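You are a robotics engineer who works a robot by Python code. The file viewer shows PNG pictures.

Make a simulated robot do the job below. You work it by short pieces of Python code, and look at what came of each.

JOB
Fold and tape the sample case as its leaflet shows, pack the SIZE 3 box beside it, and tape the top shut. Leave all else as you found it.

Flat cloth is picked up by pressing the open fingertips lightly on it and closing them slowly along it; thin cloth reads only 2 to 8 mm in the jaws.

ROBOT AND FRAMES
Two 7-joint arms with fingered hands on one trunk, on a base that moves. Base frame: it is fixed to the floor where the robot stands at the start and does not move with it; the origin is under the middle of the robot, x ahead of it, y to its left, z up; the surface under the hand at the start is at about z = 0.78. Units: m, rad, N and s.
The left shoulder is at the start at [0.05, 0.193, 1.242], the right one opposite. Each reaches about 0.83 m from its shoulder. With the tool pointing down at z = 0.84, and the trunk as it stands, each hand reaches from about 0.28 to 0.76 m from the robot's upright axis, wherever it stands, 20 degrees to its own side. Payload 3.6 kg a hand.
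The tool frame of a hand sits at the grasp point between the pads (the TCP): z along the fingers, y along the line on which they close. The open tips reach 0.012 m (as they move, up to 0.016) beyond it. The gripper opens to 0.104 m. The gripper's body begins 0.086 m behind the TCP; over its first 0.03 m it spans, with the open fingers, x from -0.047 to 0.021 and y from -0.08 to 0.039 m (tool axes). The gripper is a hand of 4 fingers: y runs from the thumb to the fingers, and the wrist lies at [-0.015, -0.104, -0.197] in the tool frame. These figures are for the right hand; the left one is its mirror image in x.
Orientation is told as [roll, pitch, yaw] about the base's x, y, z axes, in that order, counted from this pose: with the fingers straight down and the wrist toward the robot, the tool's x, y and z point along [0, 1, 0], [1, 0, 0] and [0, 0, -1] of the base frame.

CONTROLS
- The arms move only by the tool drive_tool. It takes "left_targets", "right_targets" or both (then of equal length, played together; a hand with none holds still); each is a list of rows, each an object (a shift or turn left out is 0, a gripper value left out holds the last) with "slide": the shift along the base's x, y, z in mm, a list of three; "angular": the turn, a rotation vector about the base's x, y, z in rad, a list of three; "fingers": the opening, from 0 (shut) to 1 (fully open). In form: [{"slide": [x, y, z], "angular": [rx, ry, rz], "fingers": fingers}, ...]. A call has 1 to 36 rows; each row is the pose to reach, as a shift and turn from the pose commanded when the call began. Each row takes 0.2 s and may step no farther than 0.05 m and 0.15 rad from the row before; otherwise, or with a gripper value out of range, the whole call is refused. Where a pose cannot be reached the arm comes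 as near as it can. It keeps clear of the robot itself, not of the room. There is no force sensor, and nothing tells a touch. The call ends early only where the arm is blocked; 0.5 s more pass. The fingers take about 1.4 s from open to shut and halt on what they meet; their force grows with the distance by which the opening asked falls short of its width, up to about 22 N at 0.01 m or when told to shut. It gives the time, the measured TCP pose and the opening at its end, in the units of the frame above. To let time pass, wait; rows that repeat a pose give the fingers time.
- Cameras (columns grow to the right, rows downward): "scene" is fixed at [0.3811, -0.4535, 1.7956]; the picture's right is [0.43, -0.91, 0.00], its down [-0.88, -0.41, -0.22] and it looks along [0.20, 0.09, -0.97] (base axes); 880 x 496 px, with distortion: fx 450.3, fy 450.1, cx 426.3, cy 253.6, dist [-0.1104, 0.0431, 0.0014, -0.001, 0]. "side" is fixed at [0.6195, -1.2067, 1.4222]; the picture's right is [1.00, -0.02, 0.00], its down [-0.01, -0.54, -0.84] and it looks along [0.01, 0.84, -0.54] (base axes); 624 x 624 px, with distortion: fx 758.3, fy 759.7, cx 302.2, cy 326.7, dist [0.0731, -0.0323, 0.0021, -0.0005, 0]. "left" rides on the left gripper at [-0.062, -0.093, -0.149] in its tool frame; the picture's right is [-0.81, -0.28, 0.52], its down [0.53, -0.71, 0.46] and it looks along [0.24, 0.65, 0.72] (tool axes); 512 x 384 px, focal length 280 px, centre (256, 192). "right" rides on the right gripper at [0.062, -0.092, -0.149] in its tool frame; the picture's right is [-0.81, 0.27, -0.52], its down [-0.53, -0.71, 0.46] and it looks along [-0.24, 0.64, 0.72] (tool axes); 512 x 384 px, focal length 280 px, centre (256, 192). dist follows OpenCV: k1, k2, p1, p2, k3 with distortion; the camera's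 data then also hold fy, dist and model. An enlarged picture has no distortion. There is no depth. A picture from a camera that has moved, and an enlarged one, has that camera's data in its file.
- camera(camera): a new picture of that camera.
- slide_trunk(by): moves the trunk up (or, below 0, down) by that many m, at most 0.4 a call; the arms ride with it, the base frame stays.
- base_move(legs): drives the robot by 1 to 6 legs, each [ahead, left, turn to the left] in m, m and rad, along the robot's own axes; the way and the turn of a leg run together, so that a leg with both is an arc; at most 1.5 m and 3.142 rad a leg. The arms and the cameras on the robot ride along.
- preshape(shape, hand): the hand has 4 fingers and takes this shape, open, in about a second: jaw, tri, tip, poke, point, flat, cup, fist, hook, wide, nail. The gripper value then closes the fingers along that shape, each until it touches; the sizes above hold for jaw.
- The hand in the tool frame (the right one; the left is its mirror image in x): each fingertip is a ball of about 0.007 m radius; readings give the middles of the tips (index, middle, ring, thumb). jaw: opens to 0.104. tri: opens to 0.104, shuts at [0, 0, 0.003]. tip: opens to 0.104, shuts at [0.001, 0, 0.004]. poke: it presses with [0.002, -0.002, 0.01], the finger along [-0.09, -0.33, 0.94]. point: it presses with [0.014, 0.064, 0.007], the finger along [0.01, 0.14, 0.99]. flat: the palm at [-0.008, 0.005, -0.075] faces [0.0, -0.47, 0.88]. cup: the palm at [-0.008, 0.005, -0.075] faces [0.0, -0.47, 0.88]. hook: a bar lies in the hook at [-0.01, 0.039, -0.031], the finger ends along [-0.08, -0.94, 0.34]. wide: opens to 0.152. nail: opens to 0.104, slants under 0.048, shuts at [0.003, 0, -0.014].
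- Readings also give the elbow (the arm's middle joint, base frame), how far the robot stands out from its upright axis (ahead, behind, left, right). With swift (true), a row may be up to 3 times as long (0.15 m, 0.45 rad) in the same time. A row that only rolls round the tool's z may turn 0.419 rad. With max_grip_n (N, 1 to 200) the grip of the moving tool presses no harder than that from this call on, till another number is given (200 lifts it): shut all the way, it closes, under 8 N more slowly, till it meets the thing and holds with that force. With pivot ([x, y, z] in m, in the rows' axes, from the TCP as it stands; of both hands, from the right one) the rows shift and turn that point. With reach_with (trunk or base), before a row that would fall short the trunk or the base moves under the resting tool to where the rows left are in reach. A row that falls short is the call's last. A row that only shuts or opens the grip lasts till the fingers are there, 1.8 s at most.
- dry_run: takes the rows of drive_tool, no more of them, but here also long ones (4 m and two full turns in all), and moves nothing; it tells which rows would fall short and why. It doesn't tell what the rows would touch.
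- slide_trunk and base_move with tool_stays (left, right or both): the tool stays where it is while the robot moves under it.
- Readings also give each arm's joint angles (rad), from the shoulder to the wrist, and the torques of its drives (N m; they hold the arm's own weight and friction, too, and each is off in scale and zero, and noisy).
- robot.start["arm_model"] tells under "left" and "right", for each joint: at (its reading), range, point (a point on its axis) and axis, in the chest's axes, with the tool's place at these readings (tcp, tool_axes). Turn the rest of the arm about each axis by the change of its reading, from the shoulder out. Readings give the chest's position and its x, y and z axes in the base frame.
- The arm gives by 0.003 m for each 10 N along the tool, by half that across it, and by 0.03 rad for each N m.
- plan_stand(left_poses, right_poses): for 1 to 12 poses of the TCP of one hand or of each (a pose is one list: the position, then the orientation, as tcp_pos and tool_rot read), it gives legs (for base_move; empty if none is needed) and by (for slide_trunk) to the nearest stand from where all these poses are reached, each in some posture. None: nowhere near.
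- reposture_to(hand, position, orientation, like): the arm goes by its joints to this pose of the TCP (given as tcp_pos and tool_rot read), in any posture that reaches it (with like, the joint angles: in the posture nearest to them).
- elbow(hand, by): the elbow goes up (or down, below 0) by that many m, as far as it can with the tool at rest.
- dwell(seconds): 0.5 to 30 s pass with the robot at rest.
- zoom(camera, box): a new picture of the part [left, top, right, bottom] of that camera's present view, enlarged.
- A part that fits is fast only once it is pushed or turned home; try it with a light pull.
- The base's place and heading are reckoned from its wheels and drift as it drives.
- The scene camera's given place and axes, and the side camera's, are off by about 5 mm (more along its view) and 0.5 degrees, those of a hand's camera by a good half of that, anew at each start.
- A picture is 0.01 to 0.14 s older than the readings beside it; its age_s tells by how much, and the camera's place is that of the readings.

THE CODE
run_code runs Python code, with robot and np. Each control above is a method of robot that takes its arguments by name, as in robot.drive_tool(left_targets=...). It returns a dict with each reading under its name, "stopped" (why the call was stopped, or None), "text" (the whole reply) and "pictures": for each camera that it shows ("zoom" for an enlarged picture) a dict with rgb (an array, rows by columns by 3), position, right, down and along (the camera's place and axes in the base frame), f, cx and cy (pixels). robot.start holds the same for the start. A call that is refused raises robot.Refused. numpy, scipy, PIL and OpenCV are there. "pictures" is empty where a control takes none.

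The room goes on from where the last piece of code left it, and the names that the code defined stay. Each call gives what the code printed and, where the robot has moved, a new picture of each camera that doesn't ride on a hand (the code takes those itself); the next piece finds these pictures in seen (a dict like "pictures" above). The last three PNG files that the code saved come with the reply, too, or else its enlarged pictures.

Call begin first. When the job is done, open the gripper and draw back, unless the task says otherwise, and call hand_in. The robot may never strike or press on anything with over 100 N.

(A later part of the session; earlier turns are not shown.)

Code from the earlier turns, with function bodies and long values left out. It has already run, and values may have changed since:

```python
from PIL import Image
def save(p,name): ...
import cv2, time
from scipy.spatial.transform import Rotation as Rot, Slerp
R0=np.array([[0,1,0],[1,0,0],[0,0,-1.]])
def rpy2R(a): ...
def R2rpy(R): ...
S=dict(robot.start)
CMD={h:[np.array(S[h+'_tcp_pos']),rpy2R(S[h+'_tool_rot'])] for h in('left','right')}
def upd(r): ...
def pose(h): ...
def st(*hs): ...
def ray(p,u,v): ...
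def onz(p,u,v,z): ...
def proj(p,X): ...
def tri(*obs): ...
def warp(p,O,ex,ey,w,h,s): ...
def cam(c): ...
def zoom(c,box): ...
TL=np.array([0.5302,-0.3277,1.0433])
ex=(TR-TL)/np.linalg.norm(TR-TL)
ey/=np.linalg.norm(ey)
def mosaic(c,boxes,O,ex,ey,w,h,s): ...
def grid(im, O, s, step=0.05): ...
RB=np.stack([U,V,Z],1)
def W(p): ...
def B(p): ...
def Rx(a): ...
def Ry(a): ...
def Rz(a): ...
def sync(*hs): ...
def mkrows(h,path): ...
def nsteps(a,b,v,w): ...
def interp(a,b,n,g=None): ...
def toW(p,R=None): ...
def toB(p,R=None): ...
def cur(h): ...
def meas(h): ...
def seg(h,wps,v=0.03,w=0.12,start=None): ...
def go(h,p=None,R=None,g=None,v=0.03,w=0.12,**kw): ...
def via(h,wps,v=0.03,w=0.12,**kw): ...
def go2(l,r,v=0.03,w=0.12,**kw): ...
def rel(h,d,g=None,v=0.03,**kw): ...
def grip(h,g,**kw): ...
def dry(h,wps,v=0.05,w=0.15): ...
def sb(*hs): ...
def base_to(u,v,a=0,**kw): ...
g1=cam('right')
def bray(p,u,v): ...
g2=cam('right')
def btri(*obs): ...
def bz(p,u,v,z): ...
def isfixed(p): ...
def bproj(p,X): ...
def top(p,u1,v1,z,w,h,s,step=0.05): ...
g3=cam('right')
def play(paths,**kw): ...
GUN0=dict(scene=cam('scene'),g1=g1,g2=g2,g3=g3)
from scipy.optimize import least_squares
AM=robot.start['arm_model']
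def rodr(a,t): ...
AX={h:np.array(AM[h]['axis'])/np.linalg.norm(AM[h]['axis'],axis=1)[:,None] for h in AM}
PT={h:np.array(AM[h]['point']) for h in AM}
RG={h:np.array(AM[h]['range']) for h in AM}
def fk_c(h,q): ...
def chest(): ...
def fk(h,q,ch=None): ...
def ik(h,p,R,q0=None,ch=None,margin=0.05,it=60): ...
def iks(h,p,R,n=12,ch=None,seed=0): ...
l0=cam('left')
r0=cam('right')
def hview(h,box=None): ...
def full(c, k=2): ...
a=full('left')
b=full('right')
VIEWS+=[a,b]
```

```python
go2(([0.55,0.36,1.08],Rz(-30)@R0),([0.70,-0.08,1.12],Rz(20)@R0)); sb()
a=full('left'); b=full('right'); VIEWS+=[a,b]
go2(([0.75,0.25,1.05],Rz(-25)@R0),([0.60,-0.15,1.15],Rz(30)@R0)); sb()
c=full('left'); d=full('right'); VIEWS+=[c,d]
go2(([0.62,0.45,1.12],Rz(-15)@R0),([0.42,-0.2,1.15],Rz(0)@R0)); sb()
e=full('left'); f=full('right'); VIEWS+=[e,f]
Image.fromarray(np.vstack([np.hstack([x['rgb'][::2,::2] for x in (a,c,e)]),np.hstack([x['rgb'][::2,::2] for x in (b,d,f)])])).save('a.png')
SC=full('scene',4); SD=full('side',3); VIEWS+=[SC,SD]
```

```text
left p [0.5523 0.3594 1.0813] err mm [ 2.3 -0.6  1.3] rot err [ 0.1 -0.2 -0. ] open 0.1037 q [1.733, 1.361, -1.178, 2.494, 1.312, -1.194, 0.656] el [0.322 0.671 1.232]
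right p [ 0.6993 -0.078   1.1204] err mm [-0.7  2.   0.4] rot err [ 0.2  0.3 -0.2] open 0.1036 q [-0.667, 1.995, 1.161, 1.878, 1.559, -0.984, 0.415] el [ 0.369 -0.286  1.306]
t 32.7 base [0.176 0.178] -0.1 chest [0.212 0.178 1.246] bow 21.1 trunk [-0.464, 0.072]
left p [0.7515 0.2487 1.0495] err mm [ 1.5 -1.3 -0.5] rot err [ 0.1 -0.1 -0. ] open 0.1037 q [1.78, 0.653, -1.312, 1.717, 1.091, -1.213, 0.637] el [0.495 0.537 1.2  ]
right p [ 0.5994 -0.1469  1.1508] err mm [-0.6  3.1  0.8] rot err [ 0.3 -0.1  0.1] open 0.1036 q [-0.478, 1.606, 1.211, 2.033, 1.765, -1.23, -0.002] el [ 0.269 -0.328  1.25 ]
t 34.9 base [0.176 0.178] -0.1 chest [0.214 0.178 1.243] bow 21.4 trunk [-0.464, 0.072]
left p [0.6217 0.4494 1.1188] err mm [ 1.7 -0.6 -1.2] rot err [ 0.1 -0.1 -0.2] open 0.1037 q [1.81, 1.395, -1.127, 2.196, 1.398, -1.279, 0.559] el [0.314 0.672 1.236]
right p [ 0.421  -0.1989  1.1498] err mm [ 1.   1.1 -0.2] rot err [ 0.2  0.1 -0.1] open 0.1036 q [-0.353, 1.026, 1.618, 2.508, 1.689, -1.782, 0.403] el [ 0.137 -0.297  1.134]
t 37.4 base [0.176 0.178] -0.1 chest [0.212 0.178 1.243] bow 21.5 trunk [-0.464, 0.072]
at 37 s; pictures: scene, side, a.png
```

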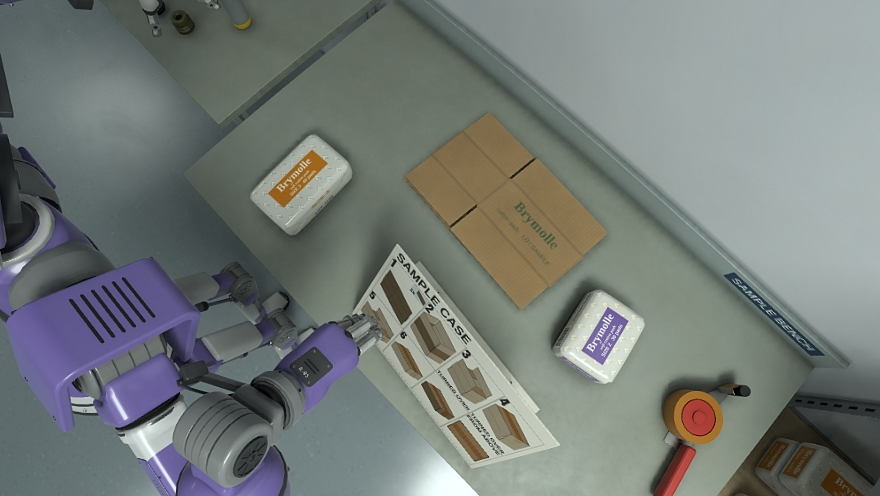

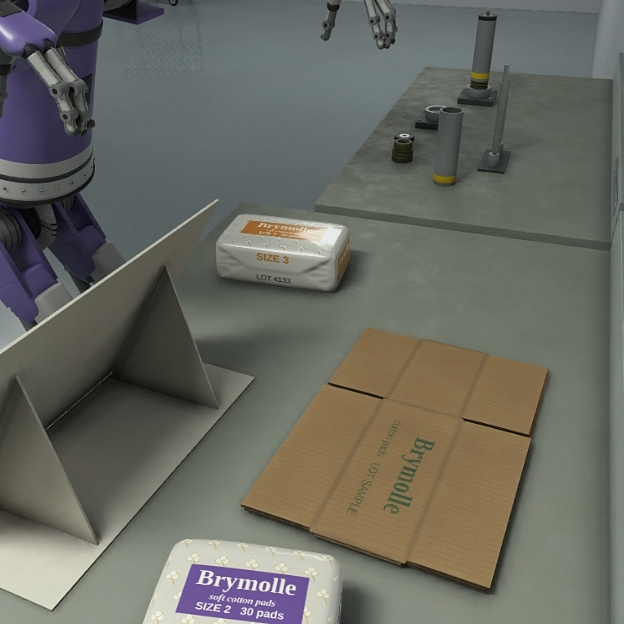

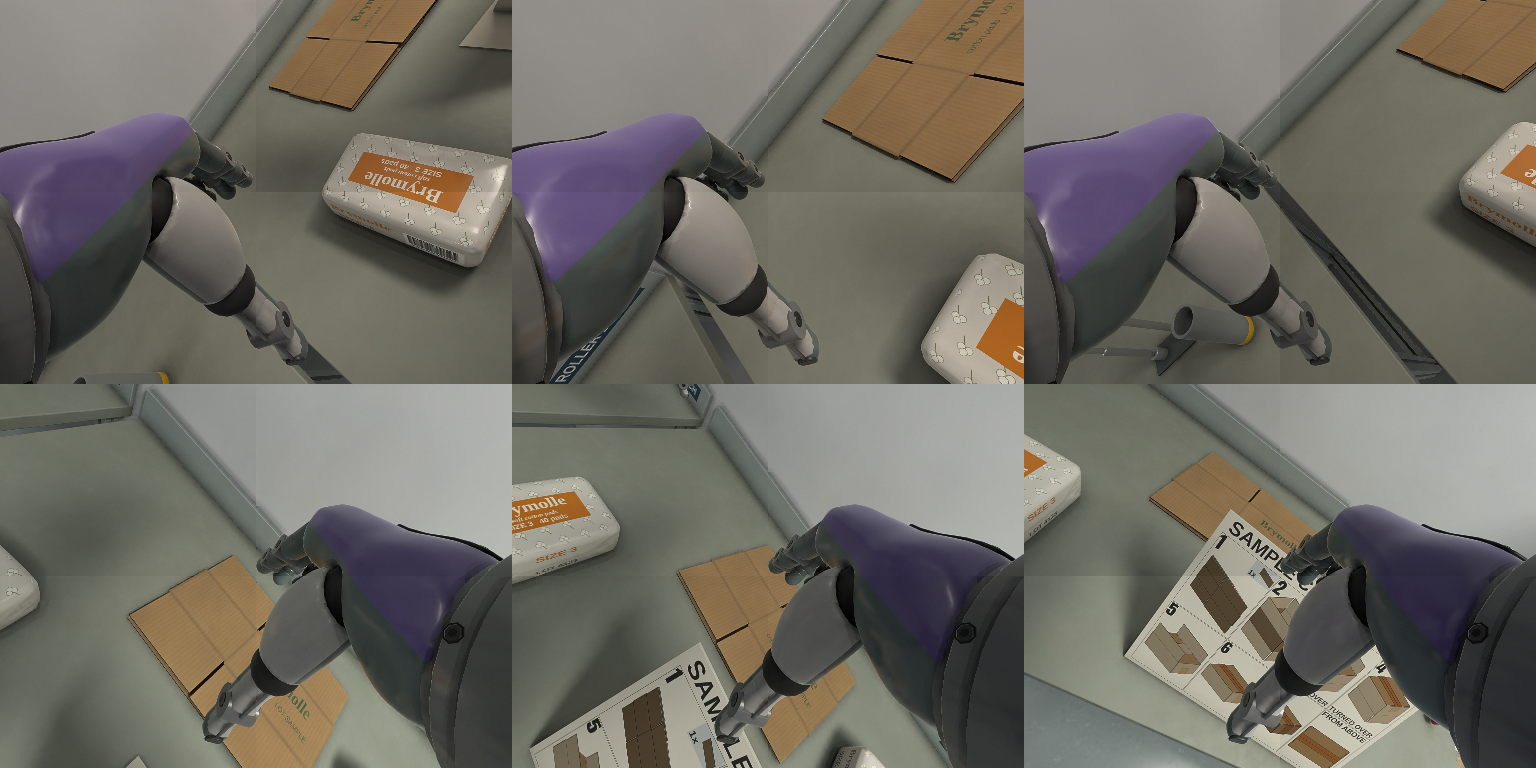

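```python
def patch(p,X,e1,e2,half,s):
    n=int(half/s); uu,vv=np.meshgrid(np.arange(-n,n+1),np.arange(-n,n+1))
    G=X+uu[...,None]*s*np.array(e1)+vv[...,None]*s*np.array(e2)
    m=bproj(p,G).astype(np.float32)
    return cv2.remap(p['rgb'],m[...,0],m[...,1],cv2.INTER_LINEAR)
sc0=GUN0['scene']
def scpt(u,v,z): return bz(sc0,u,v,z)
H1,H2=np.array([0,-1,0.]),np.array([-1,0,0.])
lab=btri((VIEWS[1],143,404),(VIEWS[0],1007,328)); print(lab, btri((VIEWS[1],143,404),(VIEWS[0],916,384)))
zl=0.86
PTS={'lab1':(bz(VIEWS[1],143,404,zl),H1,H2),'lab2':(bz(VIEWS[1],220,440,zl),H1,H2),'lab3':(bz(VIEWS[1],73,657,zl),H1,H2),
 'cFL':(scpt(489,112,0.79),H1,H2),'cNL':(scpt(405,177,0.79),H1,H2),'cNR':(scpt(521,309,0.795),H1,H2),'sl1':(scpt(478,206,0.793),H1,H2),'sl2':(scpt(510,179,0.793),H1,H2),'B':(scpt(521,208,0.795),H1,H2),
 'TL':(B(TL),B(ex),B(ey)),'L5':(B(TL+0.017*ex+0.176*ey),B(ex),B(ey)),'BLc':(scpt(417,260,0.783),H1,H2)}
rows=[]
for k,(X,e1,e2) in PTS.items():
    rows.append(np.hstack([patch(p,X,e1,e2,0.03,0.0005) for p in VIEWS]))
Image.fromarray(np.vstack(rows)).save('a.png')
```

```text
(array([0.6177, 0.1939, 0.9321]), [0.0004, 0.0004]) (array([0.6459, 0.2116, 0.8593]), [0.0009, 0.0009])
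at 37 s; pictures: a.png
```

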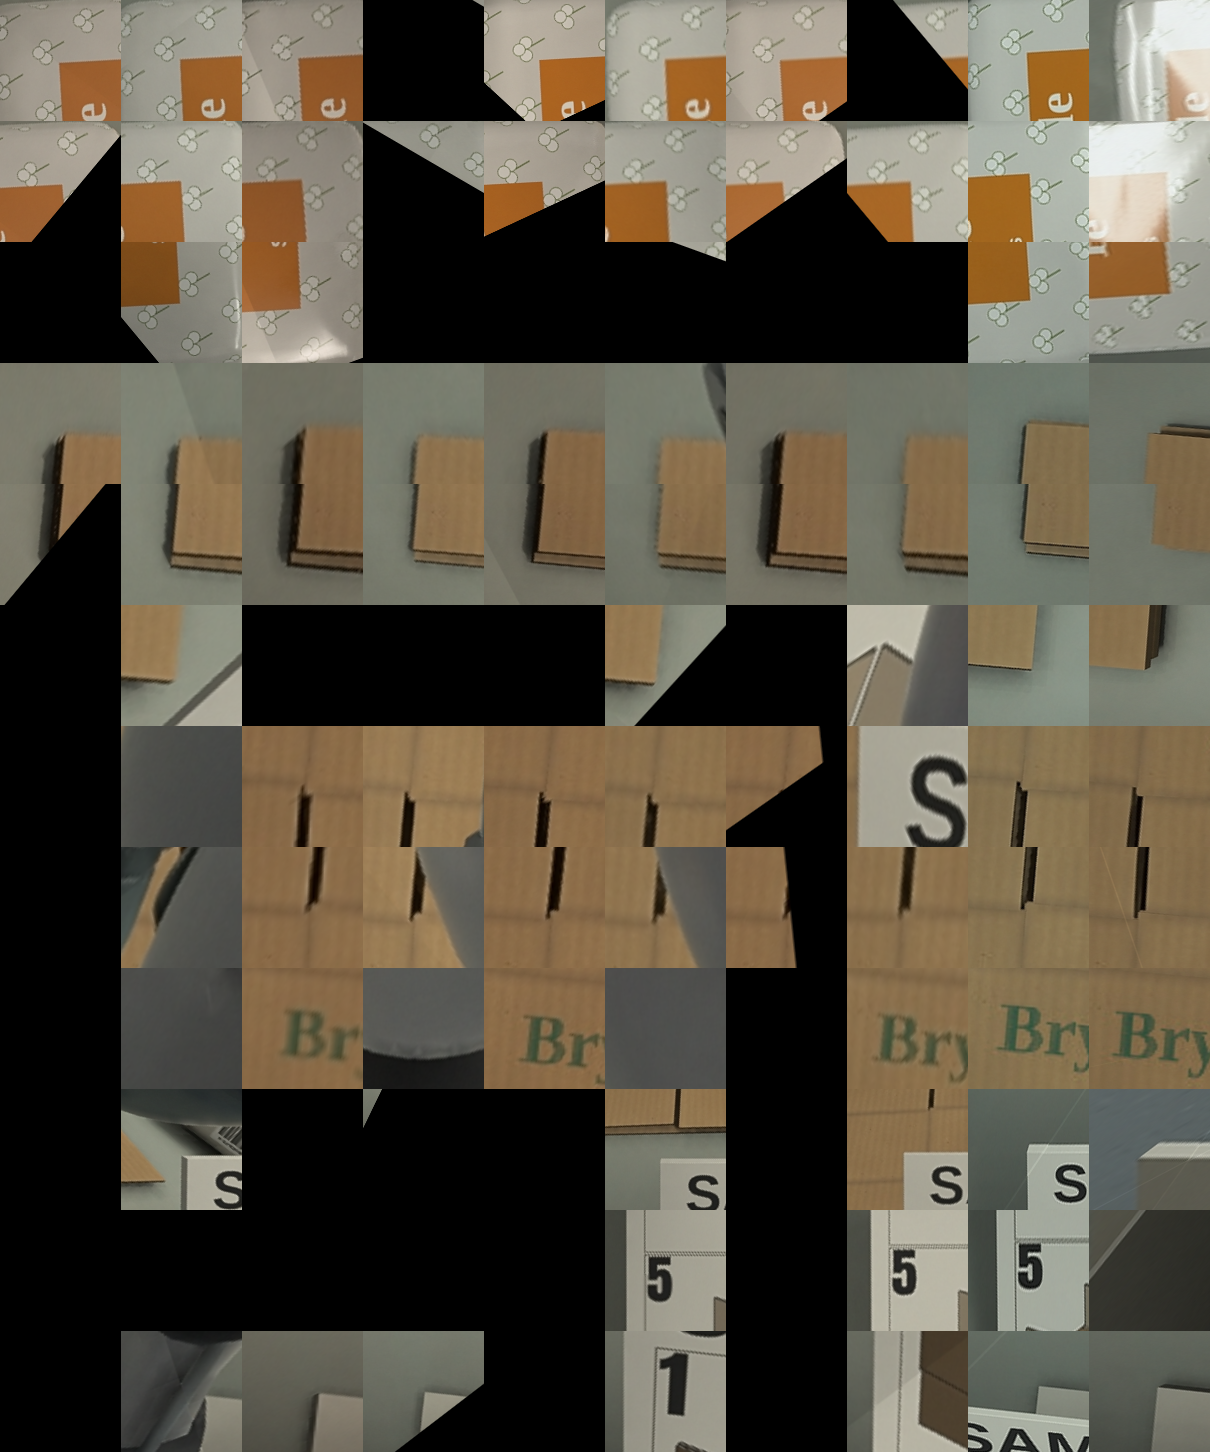

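```python
valid={'lab1':[0,1,2,4,5,6],'lab2':[1,2,5,7],'lab3':[1,2,9],'sl1':[2,3,4,5,9],'sl2':[2,4,7,9],'B':[2,4,7,9],'L5':[5,7]}
manual={'cFL':{0:(66,434),1:(180,439),2:(305,428),3:(418,436),4:(546,431),5:(661,439),6:(785,432),7:(906,436),8:(1027,423),9:(1150,433)},
 'cNL':{1:(171,553),2:(295,548),3:(414,549),4:(535,549),5:(659,553),6:(775,551),7:(903,551),8:(1025,541),9:(1153,543)},
 'cNR':{1:(174,681),5:(656,683),8:(1031,668),9:(1146,668)},
 'TL':{1:(186,1162),5:(661,1163),7:(904,1154),8:(1028,1151)},
 'BLc':{2:(320,1393),3:(425,1392),8:(1039,1386),9:(1158,1388)}}
keys=list(PTS); OBS=[]
def g_(im): return cv2.GaussianBlur(cv2.cvtColor(im,cv2.COLOR_RGB2GRAY).astype(np.float32),(0,0),1.2)
for k,vs in valid.items():
    X,e1,e2=PTS[k]; T=g_(patch(VIEWS[8],X,e1,e2,0.014,0.0005)); OBS.append((k,8,bproj(VIEWS[8],X)))
    for i in vs:
        I=g_(patch(VIEWS[i],X,e1,e2,0.028,0.0005)); c=cv2.matchTemplate(I,T,cv2.TM_CCOEFF_NORMED); y,x=np.unravel_index(c.argmax(),c.shape); n=(c.shape[0]-1)/2
        if c.max()>0.7: OBS.append((k,i,bproj(VIEWS[i],X+(x-n)*0.0005*np.array(e1)+(y-n)*0.0005*np.array(e2))))
        else: print('skip',k,i,c.max())
for k,d in manual.items():
    X,e1,e2=PTS[k]; row=keys.index(k)
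    for i,(x,y) in d.items():
        OBS.append((k,i,bproj(VIEWS[i],X+(x-121*i-60)*0.0005*np.array(e1)+(y-121*row-60)*0.0005*np.array(e2))))
CN=['left','right','scene','side']
def campose(p,cal):
    # returns position and axes (cols right,down,along) in the bench frame, with correction cal (in camera axes)
    A=np.stack([p['right'],p['down'],p['along']],1); o=np.array(p['position'])
    if isfixed(p): o,A=RB.T@o,RB.T@A
    else: o,A=toB(o,A)
    return o+A@cal[:3],A@Rot.from_rotvec(cal[3:]).as_matrix()
def res(x):
    cal={n:x[6*i:6*i+6] for i,n in enumerate(CN)}; P=x[24:].reshape(-1,3); out=[]
    cp=[campose(p,cal[p['cam']]) for p in VIEWS]
    for k,i,uv in OBS:
        p=VIEWS[i]; o,A=cp[i]; D=A.T@(P[keys.index(k)]-o)
        out+=list((np.array([p['f']*D[0]/D[2]+p['cx'],p['f']*D[1]/D[2]+p['cy']])-uv)/p['f']*D[2]/0.0008)
    for n in CN:
        s=(0.003,0.005) if n in('left','right') else (0.012,0.015)
        out+=list(cal[n][:3]/s[0])+list(cal[n][3:]/s[1])
    return np.array(out)
x0=np.r_[np.zeros(24),np.concatenate([PTS[k][0] for k in keys])]
sol=least_squares(res,x0,loss='soft_l1',x_scale=0.001)
r=res(sol.x)[:-24]; print('rms mm',np.sqrt((r**2).mean())*0.8,'max',np.abs(r).max()*0.8)
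CAL={n:sol.x[6*i:6*i+6] for i,n in enumerate(CN)}; print(CAL)
P0=dict(zip(keys,sol.x[24:].reshape(-1,3))); print(P0)
```

```text
rms mm 0.4818935996812703 max 2.373364124130592
{'left': array([ 0.0016,  0.0013,  0.0029,  0.0009,  0.0032, -0.0034]), 'right': array([ 0.0022, -0.0005, -0.004 , -0.0029, -0.0006, -0.0035]), 'scene': array([-0.0059,  0.0035,  0.005 ,  0.0003,  0.0009,  0.0032]), 'side': array([-0.0117, -0.0074, -0.004 , -0.0041,  0.0066,  0.0061])}
{'lab1': array([0.6425, 0.2117, 0.8577]), 'lab2': array([0.6451, 0.161 , 0.8587]), 'lab3': array([0.5085, 0.1533, 0.8575]), 'cFL': array([1.0353, 0.0138, 0.7901]), 'cNL': array([0.768 , 0.0386, 0.7874]), 'cNR': array([ 0.725 , -0.3724,  0.7979]), 'sl1': array([ 0.8333, -0.1376,  0.7963]), 'sl2': array([ 0.9365, -0.1451,  0.797 ]), 'B': array([ 0.9009, -0.2124,  0.7977]), 'TL': array([ 0.6035, -0.1263,  1.0458]), 'L5': array([ 0.5147, -0.1322,  0.894 ]), 'BLc': array([ 0.6466, -0.1326,  0.7861])}
at 37 s; pictures: none, as the robot has not moved
```

```python
def camname(p):
    if 'cam' in p: return p['cam']
    if np.linalg.norm(p['position']-np.array([0.3811,-0.4535,1.7956]))<1e-3: return 'scene'
    if np.linalg.norm(p['position']-np.array([0.6195,-1.2067,1.4222]))<1e-3: return 'side'
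    raise Exception('unnamed')
def fix(p,c=None):
    p=dict(p); p['cam']=c or camname(p); o,A=campose(p,CAL[p['cam']])
    p['b']=dict(p); p['b'].pop('rgb'); p['b'].update(position=o,right=A[:,0],down=A[:,1],along=A[:,2])
    if p['cam'] in('left','right'): p['hand']=meas(p['cam'])
    return p
def cam(c): return fix(robot.camera(camera=c)['pictures'][c],c)
def zoom(c,box):
    w,h={'scene':(880,496),'side':(624,624)}.get(c,(512,384))
    box=[int(np.clip(box[0],0,w-8)),int(np.clip(box[1],0,h-8)),int(np.clip(box[2],8,w)),int(np.clip(box[3],8,h))]
    return fix(robot.zoom(camera=c,box=box)['pictures']['zoom'],c)
_full=full
def full(c,k=2): return fix(_full(c,k),c)
def bproj(p,X): return proj(p['b'],X)
def bray(p,u,v): return ray(p['b'],u,v)
def zat(c,X,r):
    p=cam(c); uv=bproj(p,X); d=(np.array(X)-p['b']['position'])@p['b']['along']; k=r*p['f']/d
    a=p['rgb'].shape[1]/p['rgb'].shape[0]
    return zoom(c,[uv[0]-k*a,uv[1]-k,uv[0]+k*a,uv[1]+k])
def plane(p,O,e1,e2,w,h,s):
    uu,vv=np.meshgrid(np.arange(w),np.arange(h))
    m=bproj(p,np.array(O)+uu[...,None]*s*np.array(e1)+vv[...,None]*s*np.array(e2)).astype(np.float32)
    return cv2.remap(p['rgb'].astype(np.uint8),m[...,0],m[...,1],cv2.INTER_CUBIC)
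def show(im,name='a.png'):
    Image.fromarray(im['rgb'].astype(np.uint8) if isinstance(im,dict) else im).save(name)
VIEWS=[fix(p) for p in VIEWS]; SC=VIEWS[8]; SD=VIEWS[9]
show(np.hstack([top(p,0.72,0.30,0.845,500,700,0.0004,0.02) for p in (SC,VIEWS[1],VIEWS[2])]),'a.png')
show(top(SC,1.08,0.08,0.793,1250,950,0.0004,0.02),'b.png')
show(zat('side',[0.58,0.19,0.82],0.14),'c.png')
```

```text
at 37 s; pictures: a.png, b.png, c.png
```

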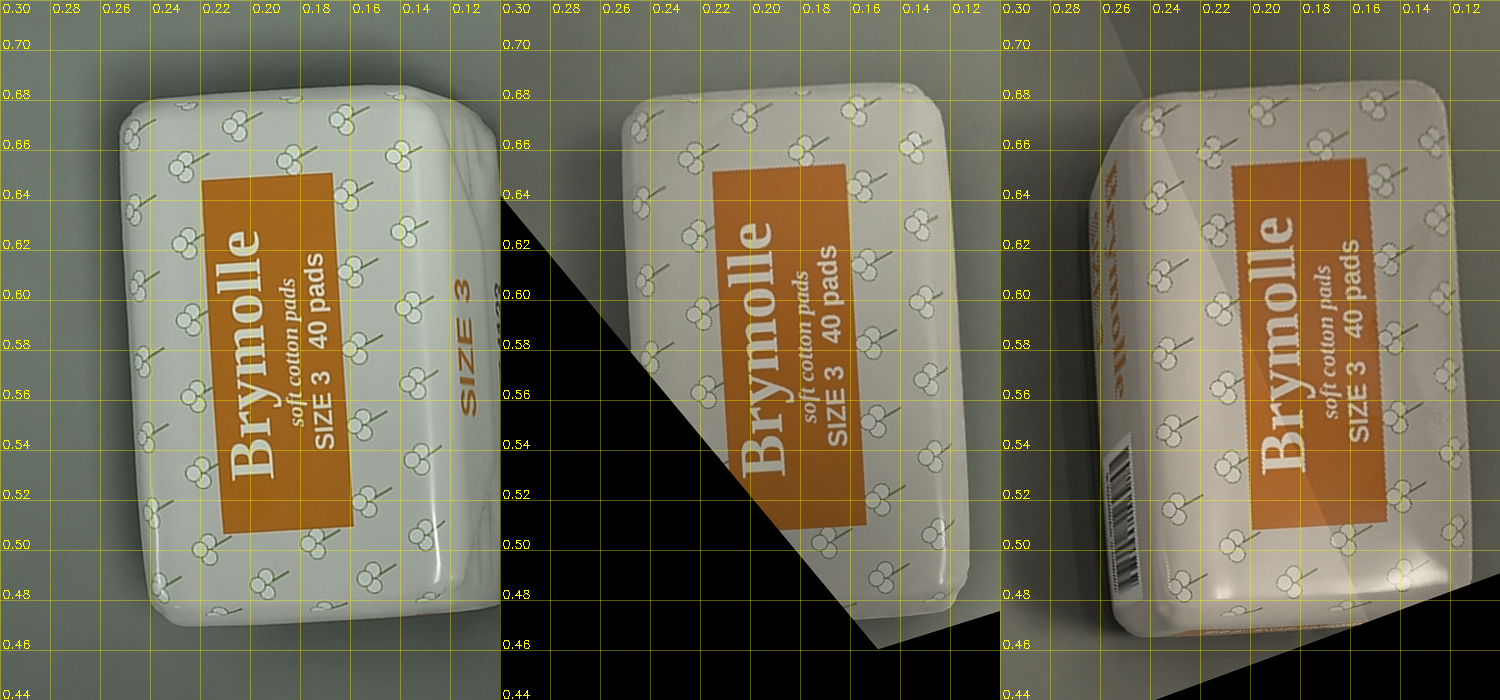

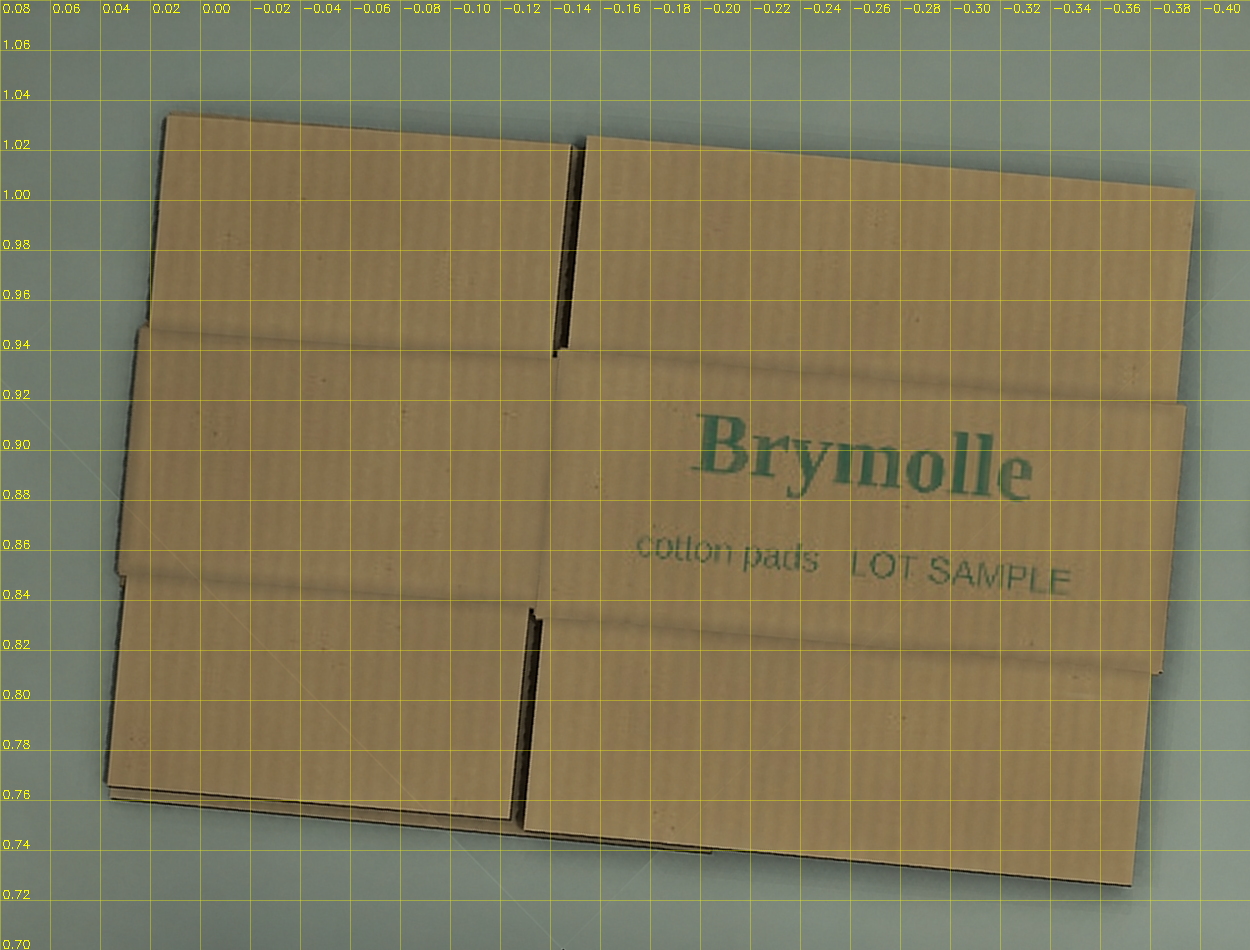

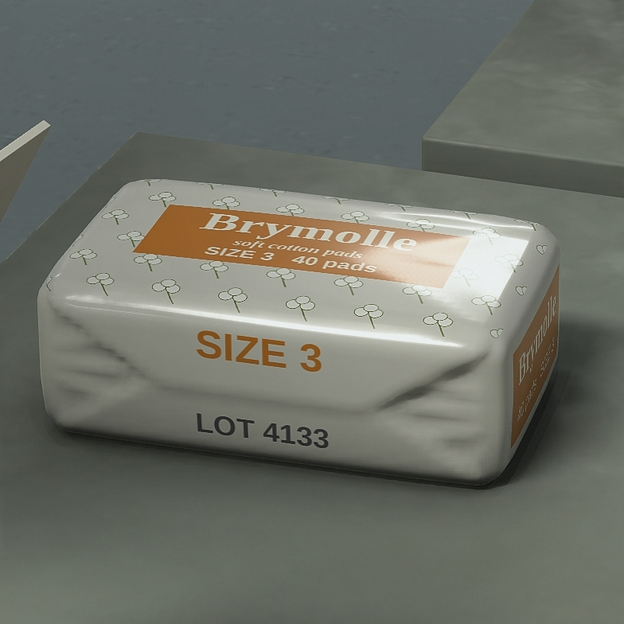

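```python
go2(([0.60,0.36,1.10],R0),([0.55,0.02,1.12],R0))
r=upd(robot.slide_trunk(by=-0.1)); sync(); sb(); print(S['stands out'])
print(fk('left',S['left_joint angles'])[2][1])
for p,R in (([1.02,0.33,0.83],R0),([1.02,0.33,0.83],Ry(-15)@R0),([0.58,0.18,0.83],Rz(-87)@R0)):
    print(p,[(round(m,2),q.round(2)) for m,q in iks('left',p,R)[:2]])
```

```text
NOTE ['right hand out of reach, approached as far as the arm can: row 1 (row 1: joint 4 at its end (1 is at the shoulder); short by 0.028 m and 0.0 rad)']
STOPPED: None
Traceback (most recent call last):
  File "code20", line 2, in <module>
    go2(([0.60,0.36,1.10],R0),([0.55,0.02,1.12],R0))
    ~~~^^^^^^^^^^^^^^^^^^^^^^^^^^^^^^^^^^^^^^^^^^^^^
  File "code8", line 27, in go2
    return play({h:interp(CMD[h],T[h][0],n,T[h][1]) for h in T},**kw)
  File "code13", line 11, in play
    print('STOPPED:',r['stopped']); sync(*paths.keys()); raise RuntimeError('motion stopped')
                                                         ^^^^^^^^^^^^^^^^^^^^^^^^^^^^^^^^^^^^
RuntimeError: motion stopped
at 38 s; pictures: scene, side
```

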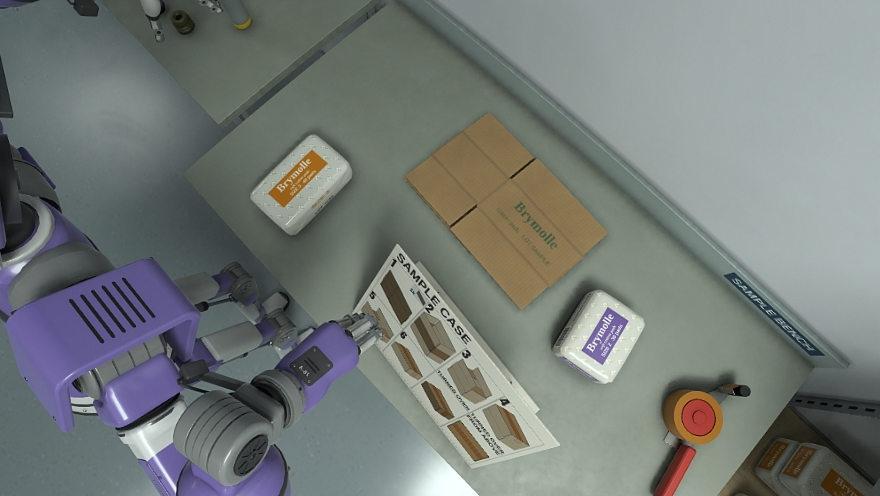

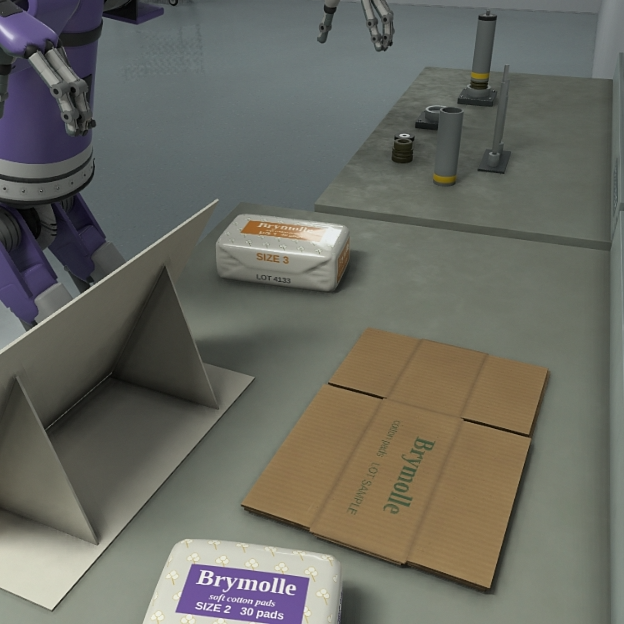

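```python
sb()
go('right',[0.62,-0.15,1.15],R0)
go2(([0.68,0.36,1.10],R0),([0.68,0.03,1.12],R0))
r=upd(robot.slide_trunk(by=-0.1)); sync(); sb(); print(S['stands out'])
print(fk('left',S['left_joint angles'])[2][1])
for p,R in (([1.02,0.33,0.83],R0),([1.02,0.33,0.83],Ry(-15)@R0),([0.58,0.18,0.83],Rz(-87)@R0)):
    print(p,[(round(m,2),q.round(2)) for m,q in iks('left',p,R)[:2]])
```

```text
left p [0.6194 0.4394 1.1173] err mm [0. 0. 0.] rot err [0. 0. 0.] open 0.1037 q [1.808, 1.375, -1.129, 2.229, 1.358, -1.302, 0.639] el [0.318 0.672 1.236]
right p [ 0.4206 -0.1969  1.151 ] err mm [0. 0. 0.] rot err [0. 0. 0.] open 0.1036 q [-0.354, 1.031, 1.614, 2.508, 1.688, -1.78, 0.407] el [ 0.14  -0.298  1.137]
t 37.9 base [0.176 0.178] -0.1 chest [0.212 0.178 1.243] bow 21.4 trunk [-0.464, 0.072]
left p [0.6793 0.3604 1.0006] err mm [0. 0. 0.] rot err [0. 0. 0.] open 0.1037 q [1.58, 0.838, -0.693, 2.196, 0.929, -1.824, 0.942] el [0.458 0.59  1.042]
right p [0.6794 0.0294 1.0202] err mm [0. 0. 0.] rot err [0. 0. 0.] open 0.1036 q [-0.133, 2.398, 0.782, 2.168, 1.377, -0.963, 1.405] el [ 0.421 -0.209  1.311]
t 43.7 base [0.176 0.178] -0.1 chest [0.239 0.178 1.144] bow 30.5 trunk [-0.369, 0.168]
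[0.578, 0.268, 0.487, 0.464]
[0.256  0.3707 1.1342]
[1.02, 0.33, 0.83] []
[1.02, 0.33, 0.83] []
[0.58, 0.18, 0.83] [(np.float64(0.46), array([ 1.14,  0.5 , -0.78,  2.06,  1.16, -1.45, -0.43])), (np.float64(0.46), array([ 1.34,  0.63, -1.02,  2.06,  1.26, -1.25, -0.35]))]
at 44 s; pictures: scene, side
```

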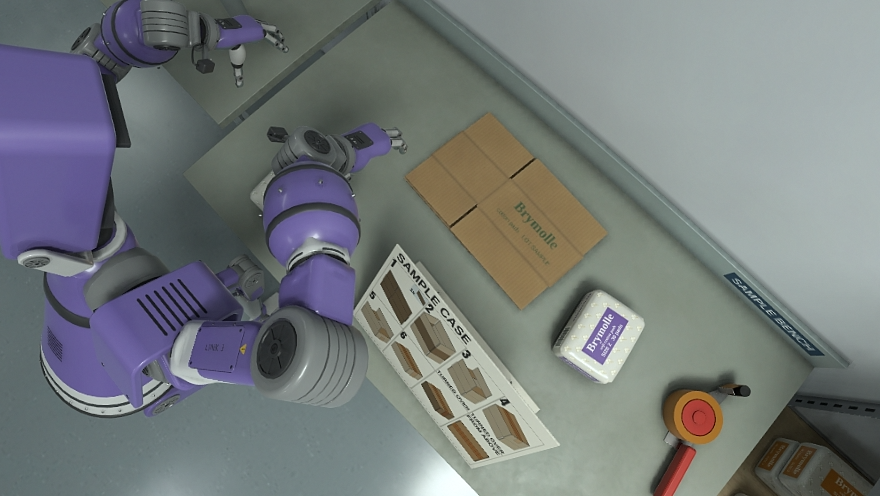

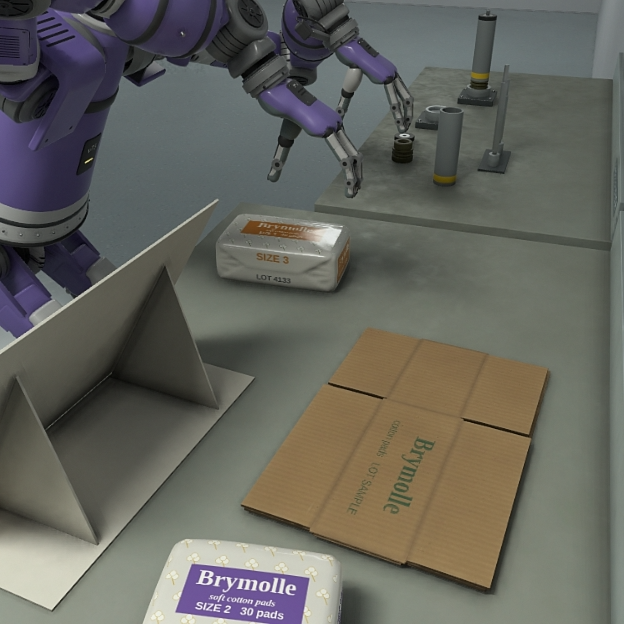

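```python
r=upd(robot.slide_trunk(by=0.05)); sync()
for sh in ('flat','wide','tri','poke','point','tip'):
    r=upd(robot.preshape(shape=sh,hand='right')); print(sh,S['right_opening'],S['right_fingertips'])
    if sh in('flat','wide','tip'): show(zat('side',meas('right')[0]+[-0.03,0,0.06],0.16),{'flat':'a.png','wide':'b.png','tip':'c.png'}[sh])
upd(robot.preshape(shape='tip',hand='left'))
for g in (0.75,0.5,0.0,0.6):
    grip('right',g); print(g,S['right_opening'],S['right_fingertips'])
sb()
```

```text
flat 0.0959 [[0.0119, 0.0943, -0.0227], [-0.0109, 0.1037, -0.0178], [-0.0322, 0.0937, -0.0199], [0.0487, 0.0522, -0.0439]]
wide 0.1277 [[0.0075, 0.0829, -0.0145], [-0.0116, 0.0843, -0.0129], [-0.029, 0.0862, -0.0179], [0.0097, -0.0751, -0.0084]]
tri 0.1011 [[0.0089, 0.0587, 0.0022], [-0.0088, 0.0604, 0.0044], [-0.0259, -0.0061, -0.0514], [0.0007, -0.0609, 0.0011]]
poke 0.0 [[0.0007, 0.0064, 0.005], [-0.0088, -0.0036, -0.045], [-0.0254, -0.0072, -0.0495], [0.0104, 0.0016, -0.0393]]
point 0.0 [[0.0135, 0.0651, -0.0025], [-0.0094, -0.0087, -0.0523], [-0.0247, -0.0102, -0.059], [0.0195, 0.0322, -0.0265]]
tip 0.0996 [[0.0009, 0.0594, 0.0017], [-0.0093, -0.0036, -0.0484], [-0.0242, -0.0078, -0.0568], [0.0022, -0.0536, 0.0028]]
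0.75 0.0754 [[0.0002, 0.0412, 0.0038], [-0.0089, -0.0044, -0.0478], [-0.0251, -0.0078, -0.0566], [0.0009, -0.0442, 0.0032]]
0.5 0.0516 [[0.0006, 0.0332, 0.004], [-0.0093, -0.0042, -0.0465], [-0.0251, -0.0078, -0.0566], [-0.0006, -0.0341, 0.0031]]
0.0 0.0 [[0.0013, 0.0047, 0.0042], [-0.0086, -0.0043, -0.0475], [-0.0251, -0.0078, -0.0566], [0.0009, -0.0073, 0.0023]]
0.6 0.0604 [[-0.0004, 0.0382, 0.0039], [-0.0089, -0.0049, -0.0468], [-0.0251, -0.0078, -0.0566], [0.0001, -0.0385, 0.0038]]
left p [0.6794 0.3607 1.0492] err mm [-0.2 -0.1  0.3] rot err [ 0.1 -0.1 -0. ] open 0.0976 q [1.389, 0.696, -0.522, 2.154, 0.805, -1.936, 0.805] el [0.46  0.559 1.056]
right p [0.6812 0.0298 1.069 ] err mm [-0.   1.2 -1. ] rot err [-0.1  0.2 -0.1] open 0.0604 q [-0.117, 2.508, 0.632, 2.135, 1.412, -0.812, 1.428] el [ 0.407 -0.184  1.394]
t 60.7 base [0.176 0.178] -0.1 chest [0.228 0.177 1.196] bow 26.6 trunk [-0.419, 0.118]
at 61 s; pictures: scene, side, a.png, b.png, c.png
```

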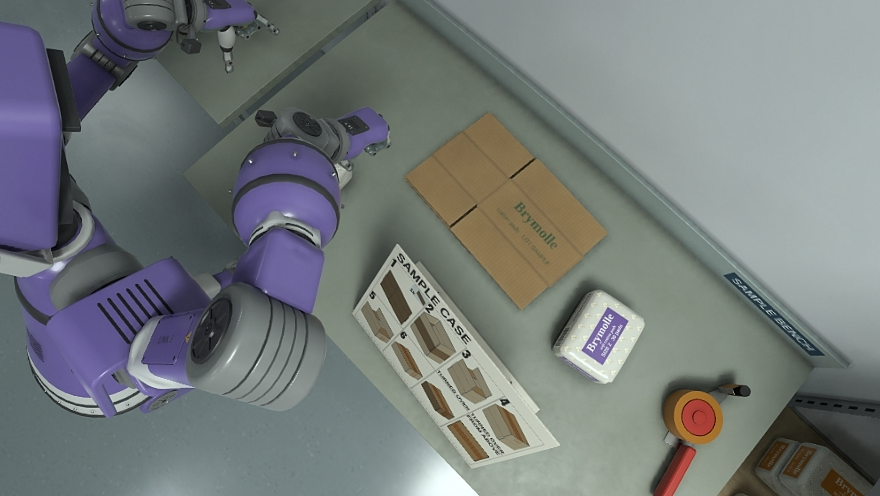

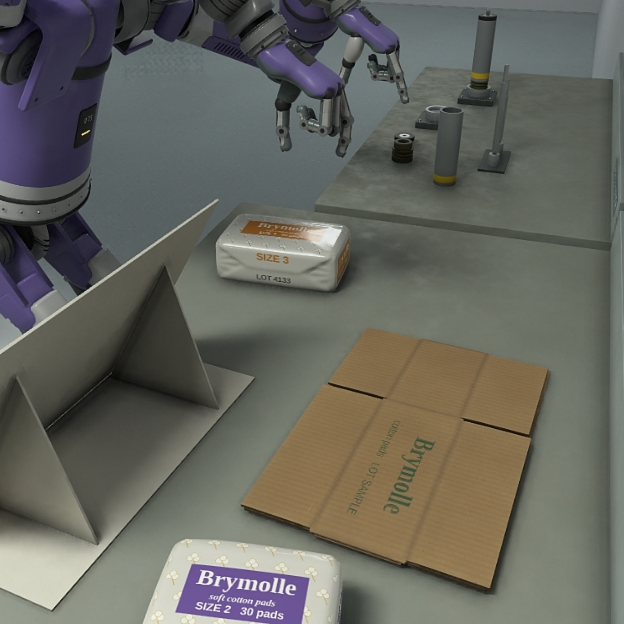

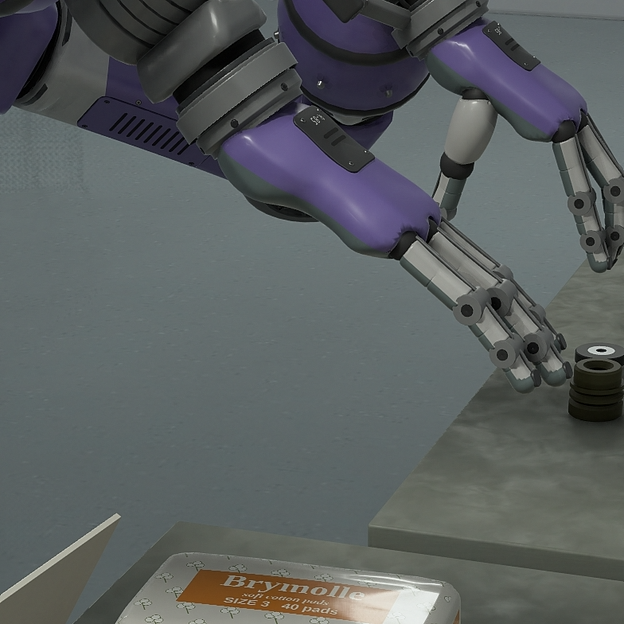

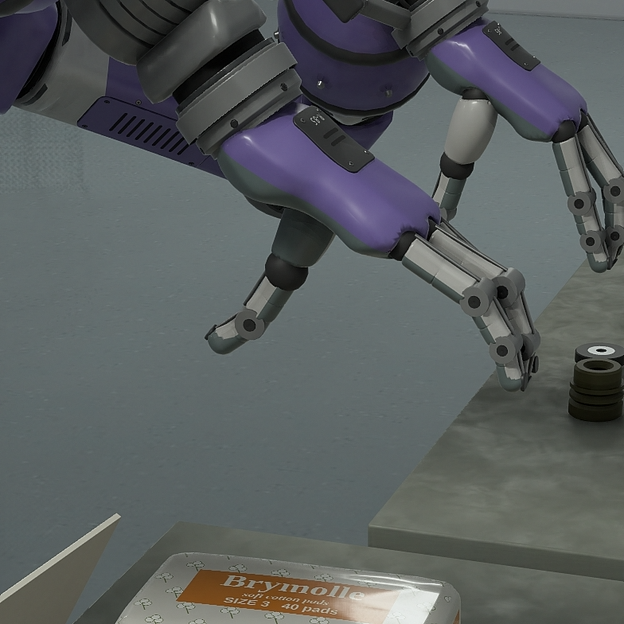

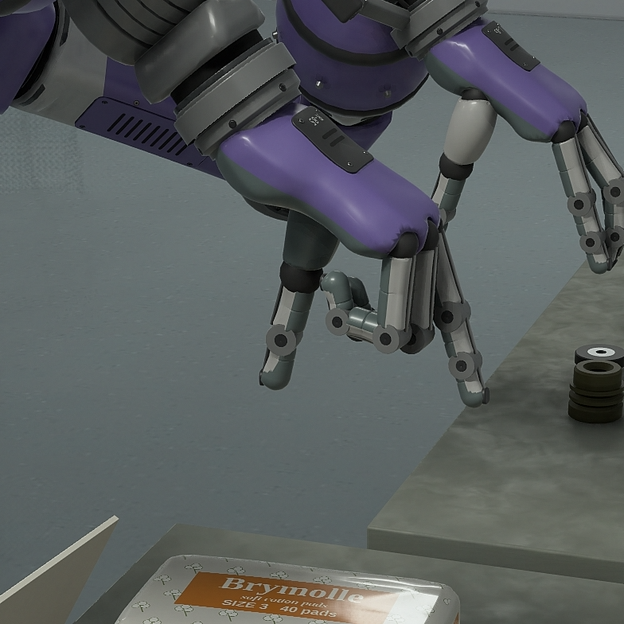

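```python
def tips(h):
    p,R=meas(h); return (np.array(S[h+'_fingertips'])@R.T+p).round(4)
def check(h,wps,v=0.03,w=0.12,verbose=True):
    q=np.array(S[h+'_joint angles']); worst=(9,None); fails=[]
    for i,(p,R,g) in enumerate(seg(h,wps,v,w)):
        pb,Rb=toB(p,R); q,e=ik(h,pb,Rb,q,margin=0.03)
        m=np.minimum(q-RG[h][:,0],RG[h][:,1]-q)
        if m.min()<worst[0]: worst=(round(m.min(),2),'j%d row %d'%(m.argmin()+1,i))
        if e>1e-3: fails.append((i,round(e,3)))
    if verbose: print(h,'worst',worst,'fails',fails[:6],'q_end',q.round(2),'elbow',fk(h,q)[2][3].round(2))
    return not fails
upd(robot.elbow(hand='left',by=0.12)); upd(robot.elbow(hand='right',by=-0.12)); sb()
go('right',[0.76,0.12,0.90],R0); go('right',[0.76,0.12,0.805],v=0.02)
for z in np.arange(0.800,0.785,-0.002):
    go('right',[0.76,0.12,z]); print(round(z,3),(meas('right')[0]-cur('right')[0]).round(4),tips('right')[[0,3],2],S['right_fingertips'][0],S['right_fingertips'][3],S['right_joint torques'])
rel('right',[0,0,0.03])
```

```text
left p [0.681  0.3611 1.0507] err mm [1.4 0.3 1.8] rot err [ 0.1 -0.1 -0. ] open 0.0976 q [1.932, 0.998, -1.208, 2.154, 1.093, -1.548, 1.091] el [0.437 0.621 1.171]
right p [0.6821 0.0291 1.0704] err mm [0.9 0.5 0.4] rot err [-0.1  0.1 -0.1] open 0.0604 q [-0.634, 2.239, 1.314, 2.133, 1.253, -1.3, 1.288] el [ 0.443 -0.245  1.273]
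t 66.6 base [0.176 0.178] -0.1 chest [0.229 0.179 1.192] bow 26.9 trunk [-0.419, 0.118]
NOTE ['right hand out of reach, approached as far as the arm can: row 7 (row 7: joint 1, 2 at its end (1 is at the shoulder); short by 0.022 m and 0.0 rad)']
STOPPED: None
Traceback (most recent call last):
  File "code23", line 14, in <module>
    go('right',[0.76,0.12,0.90],R0); go('right',[0.76,0.12,0.805],v=0.02)
    ~~^^^^^^^^^^^^^^^^^^^^^^^^^^^^^
  File "code8", line 20, in go
    return play({h:seg(h,[(p,R,g)],v,w)},**kw)
  File "code13", line 11, in play
    print('STOPPED:',r['stopped']); sync(*paths.keys()); raise RuntimeError('motion stopped')
                                                         ^^^^^^^^^^^^^^^^^^^^^^^^^^^^^^^^^^^^
RuntimeError: motion stopped
at 69 s; pictures: scene, side
```

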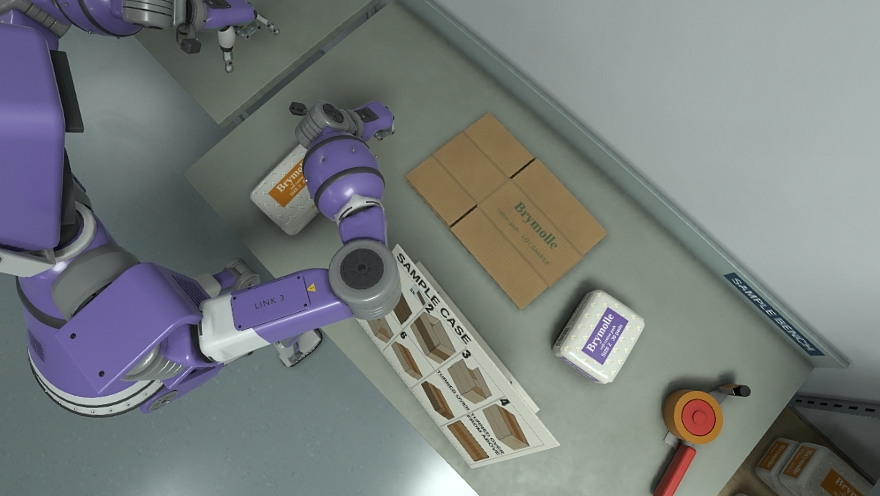

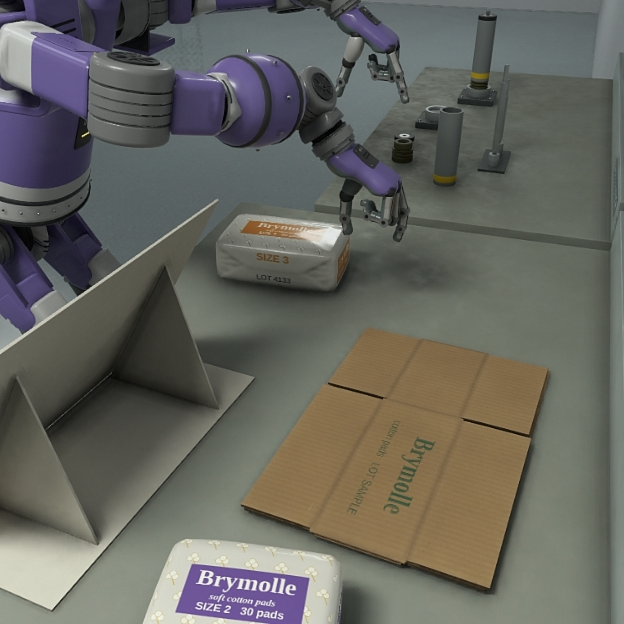

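```python
sb()
via('right',[([0.70,0.04,1.05],R0),([0.62,-0.15,1.2],R0)]); sb('right')
for m,q in iks('right',[0.62,-0.15,1.2],R0,30): print(round(m,2),q.round(2),fk('right',q)[2][3].round(2))
print()
for m,q in iks('right',[0.76,0.12,0.8],R0,20): print(round(m,2),q.round(2),fk('right',q)[2][3].round(2))
```

```text
left p [0.6807 0.3609 1.051 ] err mm [1.1 0.1 2.1] rot err [ 0.1 -0.1 -0. ] open 0.0976 q [1.927, 0.998, -1.211, 2.154, 1.089, -1.543, 1.093] el [0.438 0.619 1.172]
right p [0.7516 0.1101 0.9173] err mm [0. 0. 0.] rot err [0. 0. 0.] open 0.0604 q [-1.14, 2.56, 1.393, 1.789, 0.853, -1.204, 1.401] el [ 0.521 -0.162  1.171]
t 68.9 base [0.176 0.178] -0.1 chest [0.228 0.179 1.194] bow 26.8 trunk [-0.419, 0.118]
right p [ 0.6188 -0.1503  1.1989] err mm [-1.2 -0.3 -1.1] rot err [-0.2 -0.2  0.1] open 0.0604 q [-0.353, 1.787, 1.494, 1.997, 1.595, -1.58, 0.637] el [ 0.319 -0.313  1.244]
t 74.8 base [0.176 0.178] -0.1 chest [0.229 0.178 1.191] bow 27.0 trunk [-0.419, 0.118]
0.51 [-0.04  1.81  1.14  1.99  1.64 -1.5   0.63] [ 0.31 -0.31  1.26]
0.49 [-0.11  1.8   1.22  1.99  1.63 -1.52  0.63] [ 0.31 -0.31  1.26]
0.44 [ 0.54  2.03  0.37  1.99 -1.31  1.2  -2.56] [ 0.26 -0.29  1.33]
0.43 [-0.35  1.79  1.49  1.99  1.6  -1.58  0.64] [ 0.32 -0.31  1.25]
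0.36 [-0.66  1.8   1.85  1.99  1.56 -1.65  0.64] [ 0.33 -0.31  1.23]
0.31 [-0.84  1.81  2.05  1.99  1.53 -1.7   0.64] [ 0.34 -0.31  1.22]
0.19 [ 1.97  1.26 -0.69  1.99  1.46 -1.82  0.63] [ 0.36 -0.31  1.2 ]
0.17 [ 0.66  2.4  -0.    1.99  2.18 -0.83  0.38] [ 0.23 -0.23  1.41]
0.15 [ 1.9   1.23 -0.6   1.99 -1.71  1.86 -2.52] [ 0.37 -0.3   1.19]
0.06 [ 0.65  2.51 -0.08  1.99  2.32 -0.74  0.27] [ 0.23 -0.2   1.43]
0.06 [ 0.65  2.51 -0.08  1.99  2.32 -0.74  0.27] [ 0.23 -0.2   1.43]
0.06 [ 2.91  1.35 -1.79  1.99  1.61 -1.55  0.64] [ 0.31 -0.31  1.25]

0.75 [ 1.79  0.47 -1.81  1.58  0.64 -1.06  1.47] [ 0.53 -0.13  1.1 ]
0.42 [ 2.01  0.39 -2.14  1.58  0.73 -0.91  1.7 ] [ 0.54 -0.11  1.16]
0.32 [ 1.71  0.49 -1.7   1.58 -2.54  1.1  -1.74] [ 0.52 -0.14  1.08]
0.17 [ 2.16  0.26 -2.39  1.58  0.79 -0.77  1.89] [ 0.55 -0.08  1.2 ]
0.15 [ 1.4   0.46 -1.26  1.58 -2.71  1.25 -2.02] [ 0.49 -0.13  1.01]
0.14 [ 0.84 -0.26 -0.11  1.58 -0.29 -1.33  0.1 ] [0.38 0.07 0.91]
0.1 [ 0.83 -0.3  -0.07  1.58 -0.31 -1.32  0.06] [0.38 0.08 0.91]
0.08 [ 1.3   0.42 -1.11  1.58 -2.78  1.29 -2.12] [ 0.47 -0.12  0.99]
at 75 s; pictures: scene, side
```

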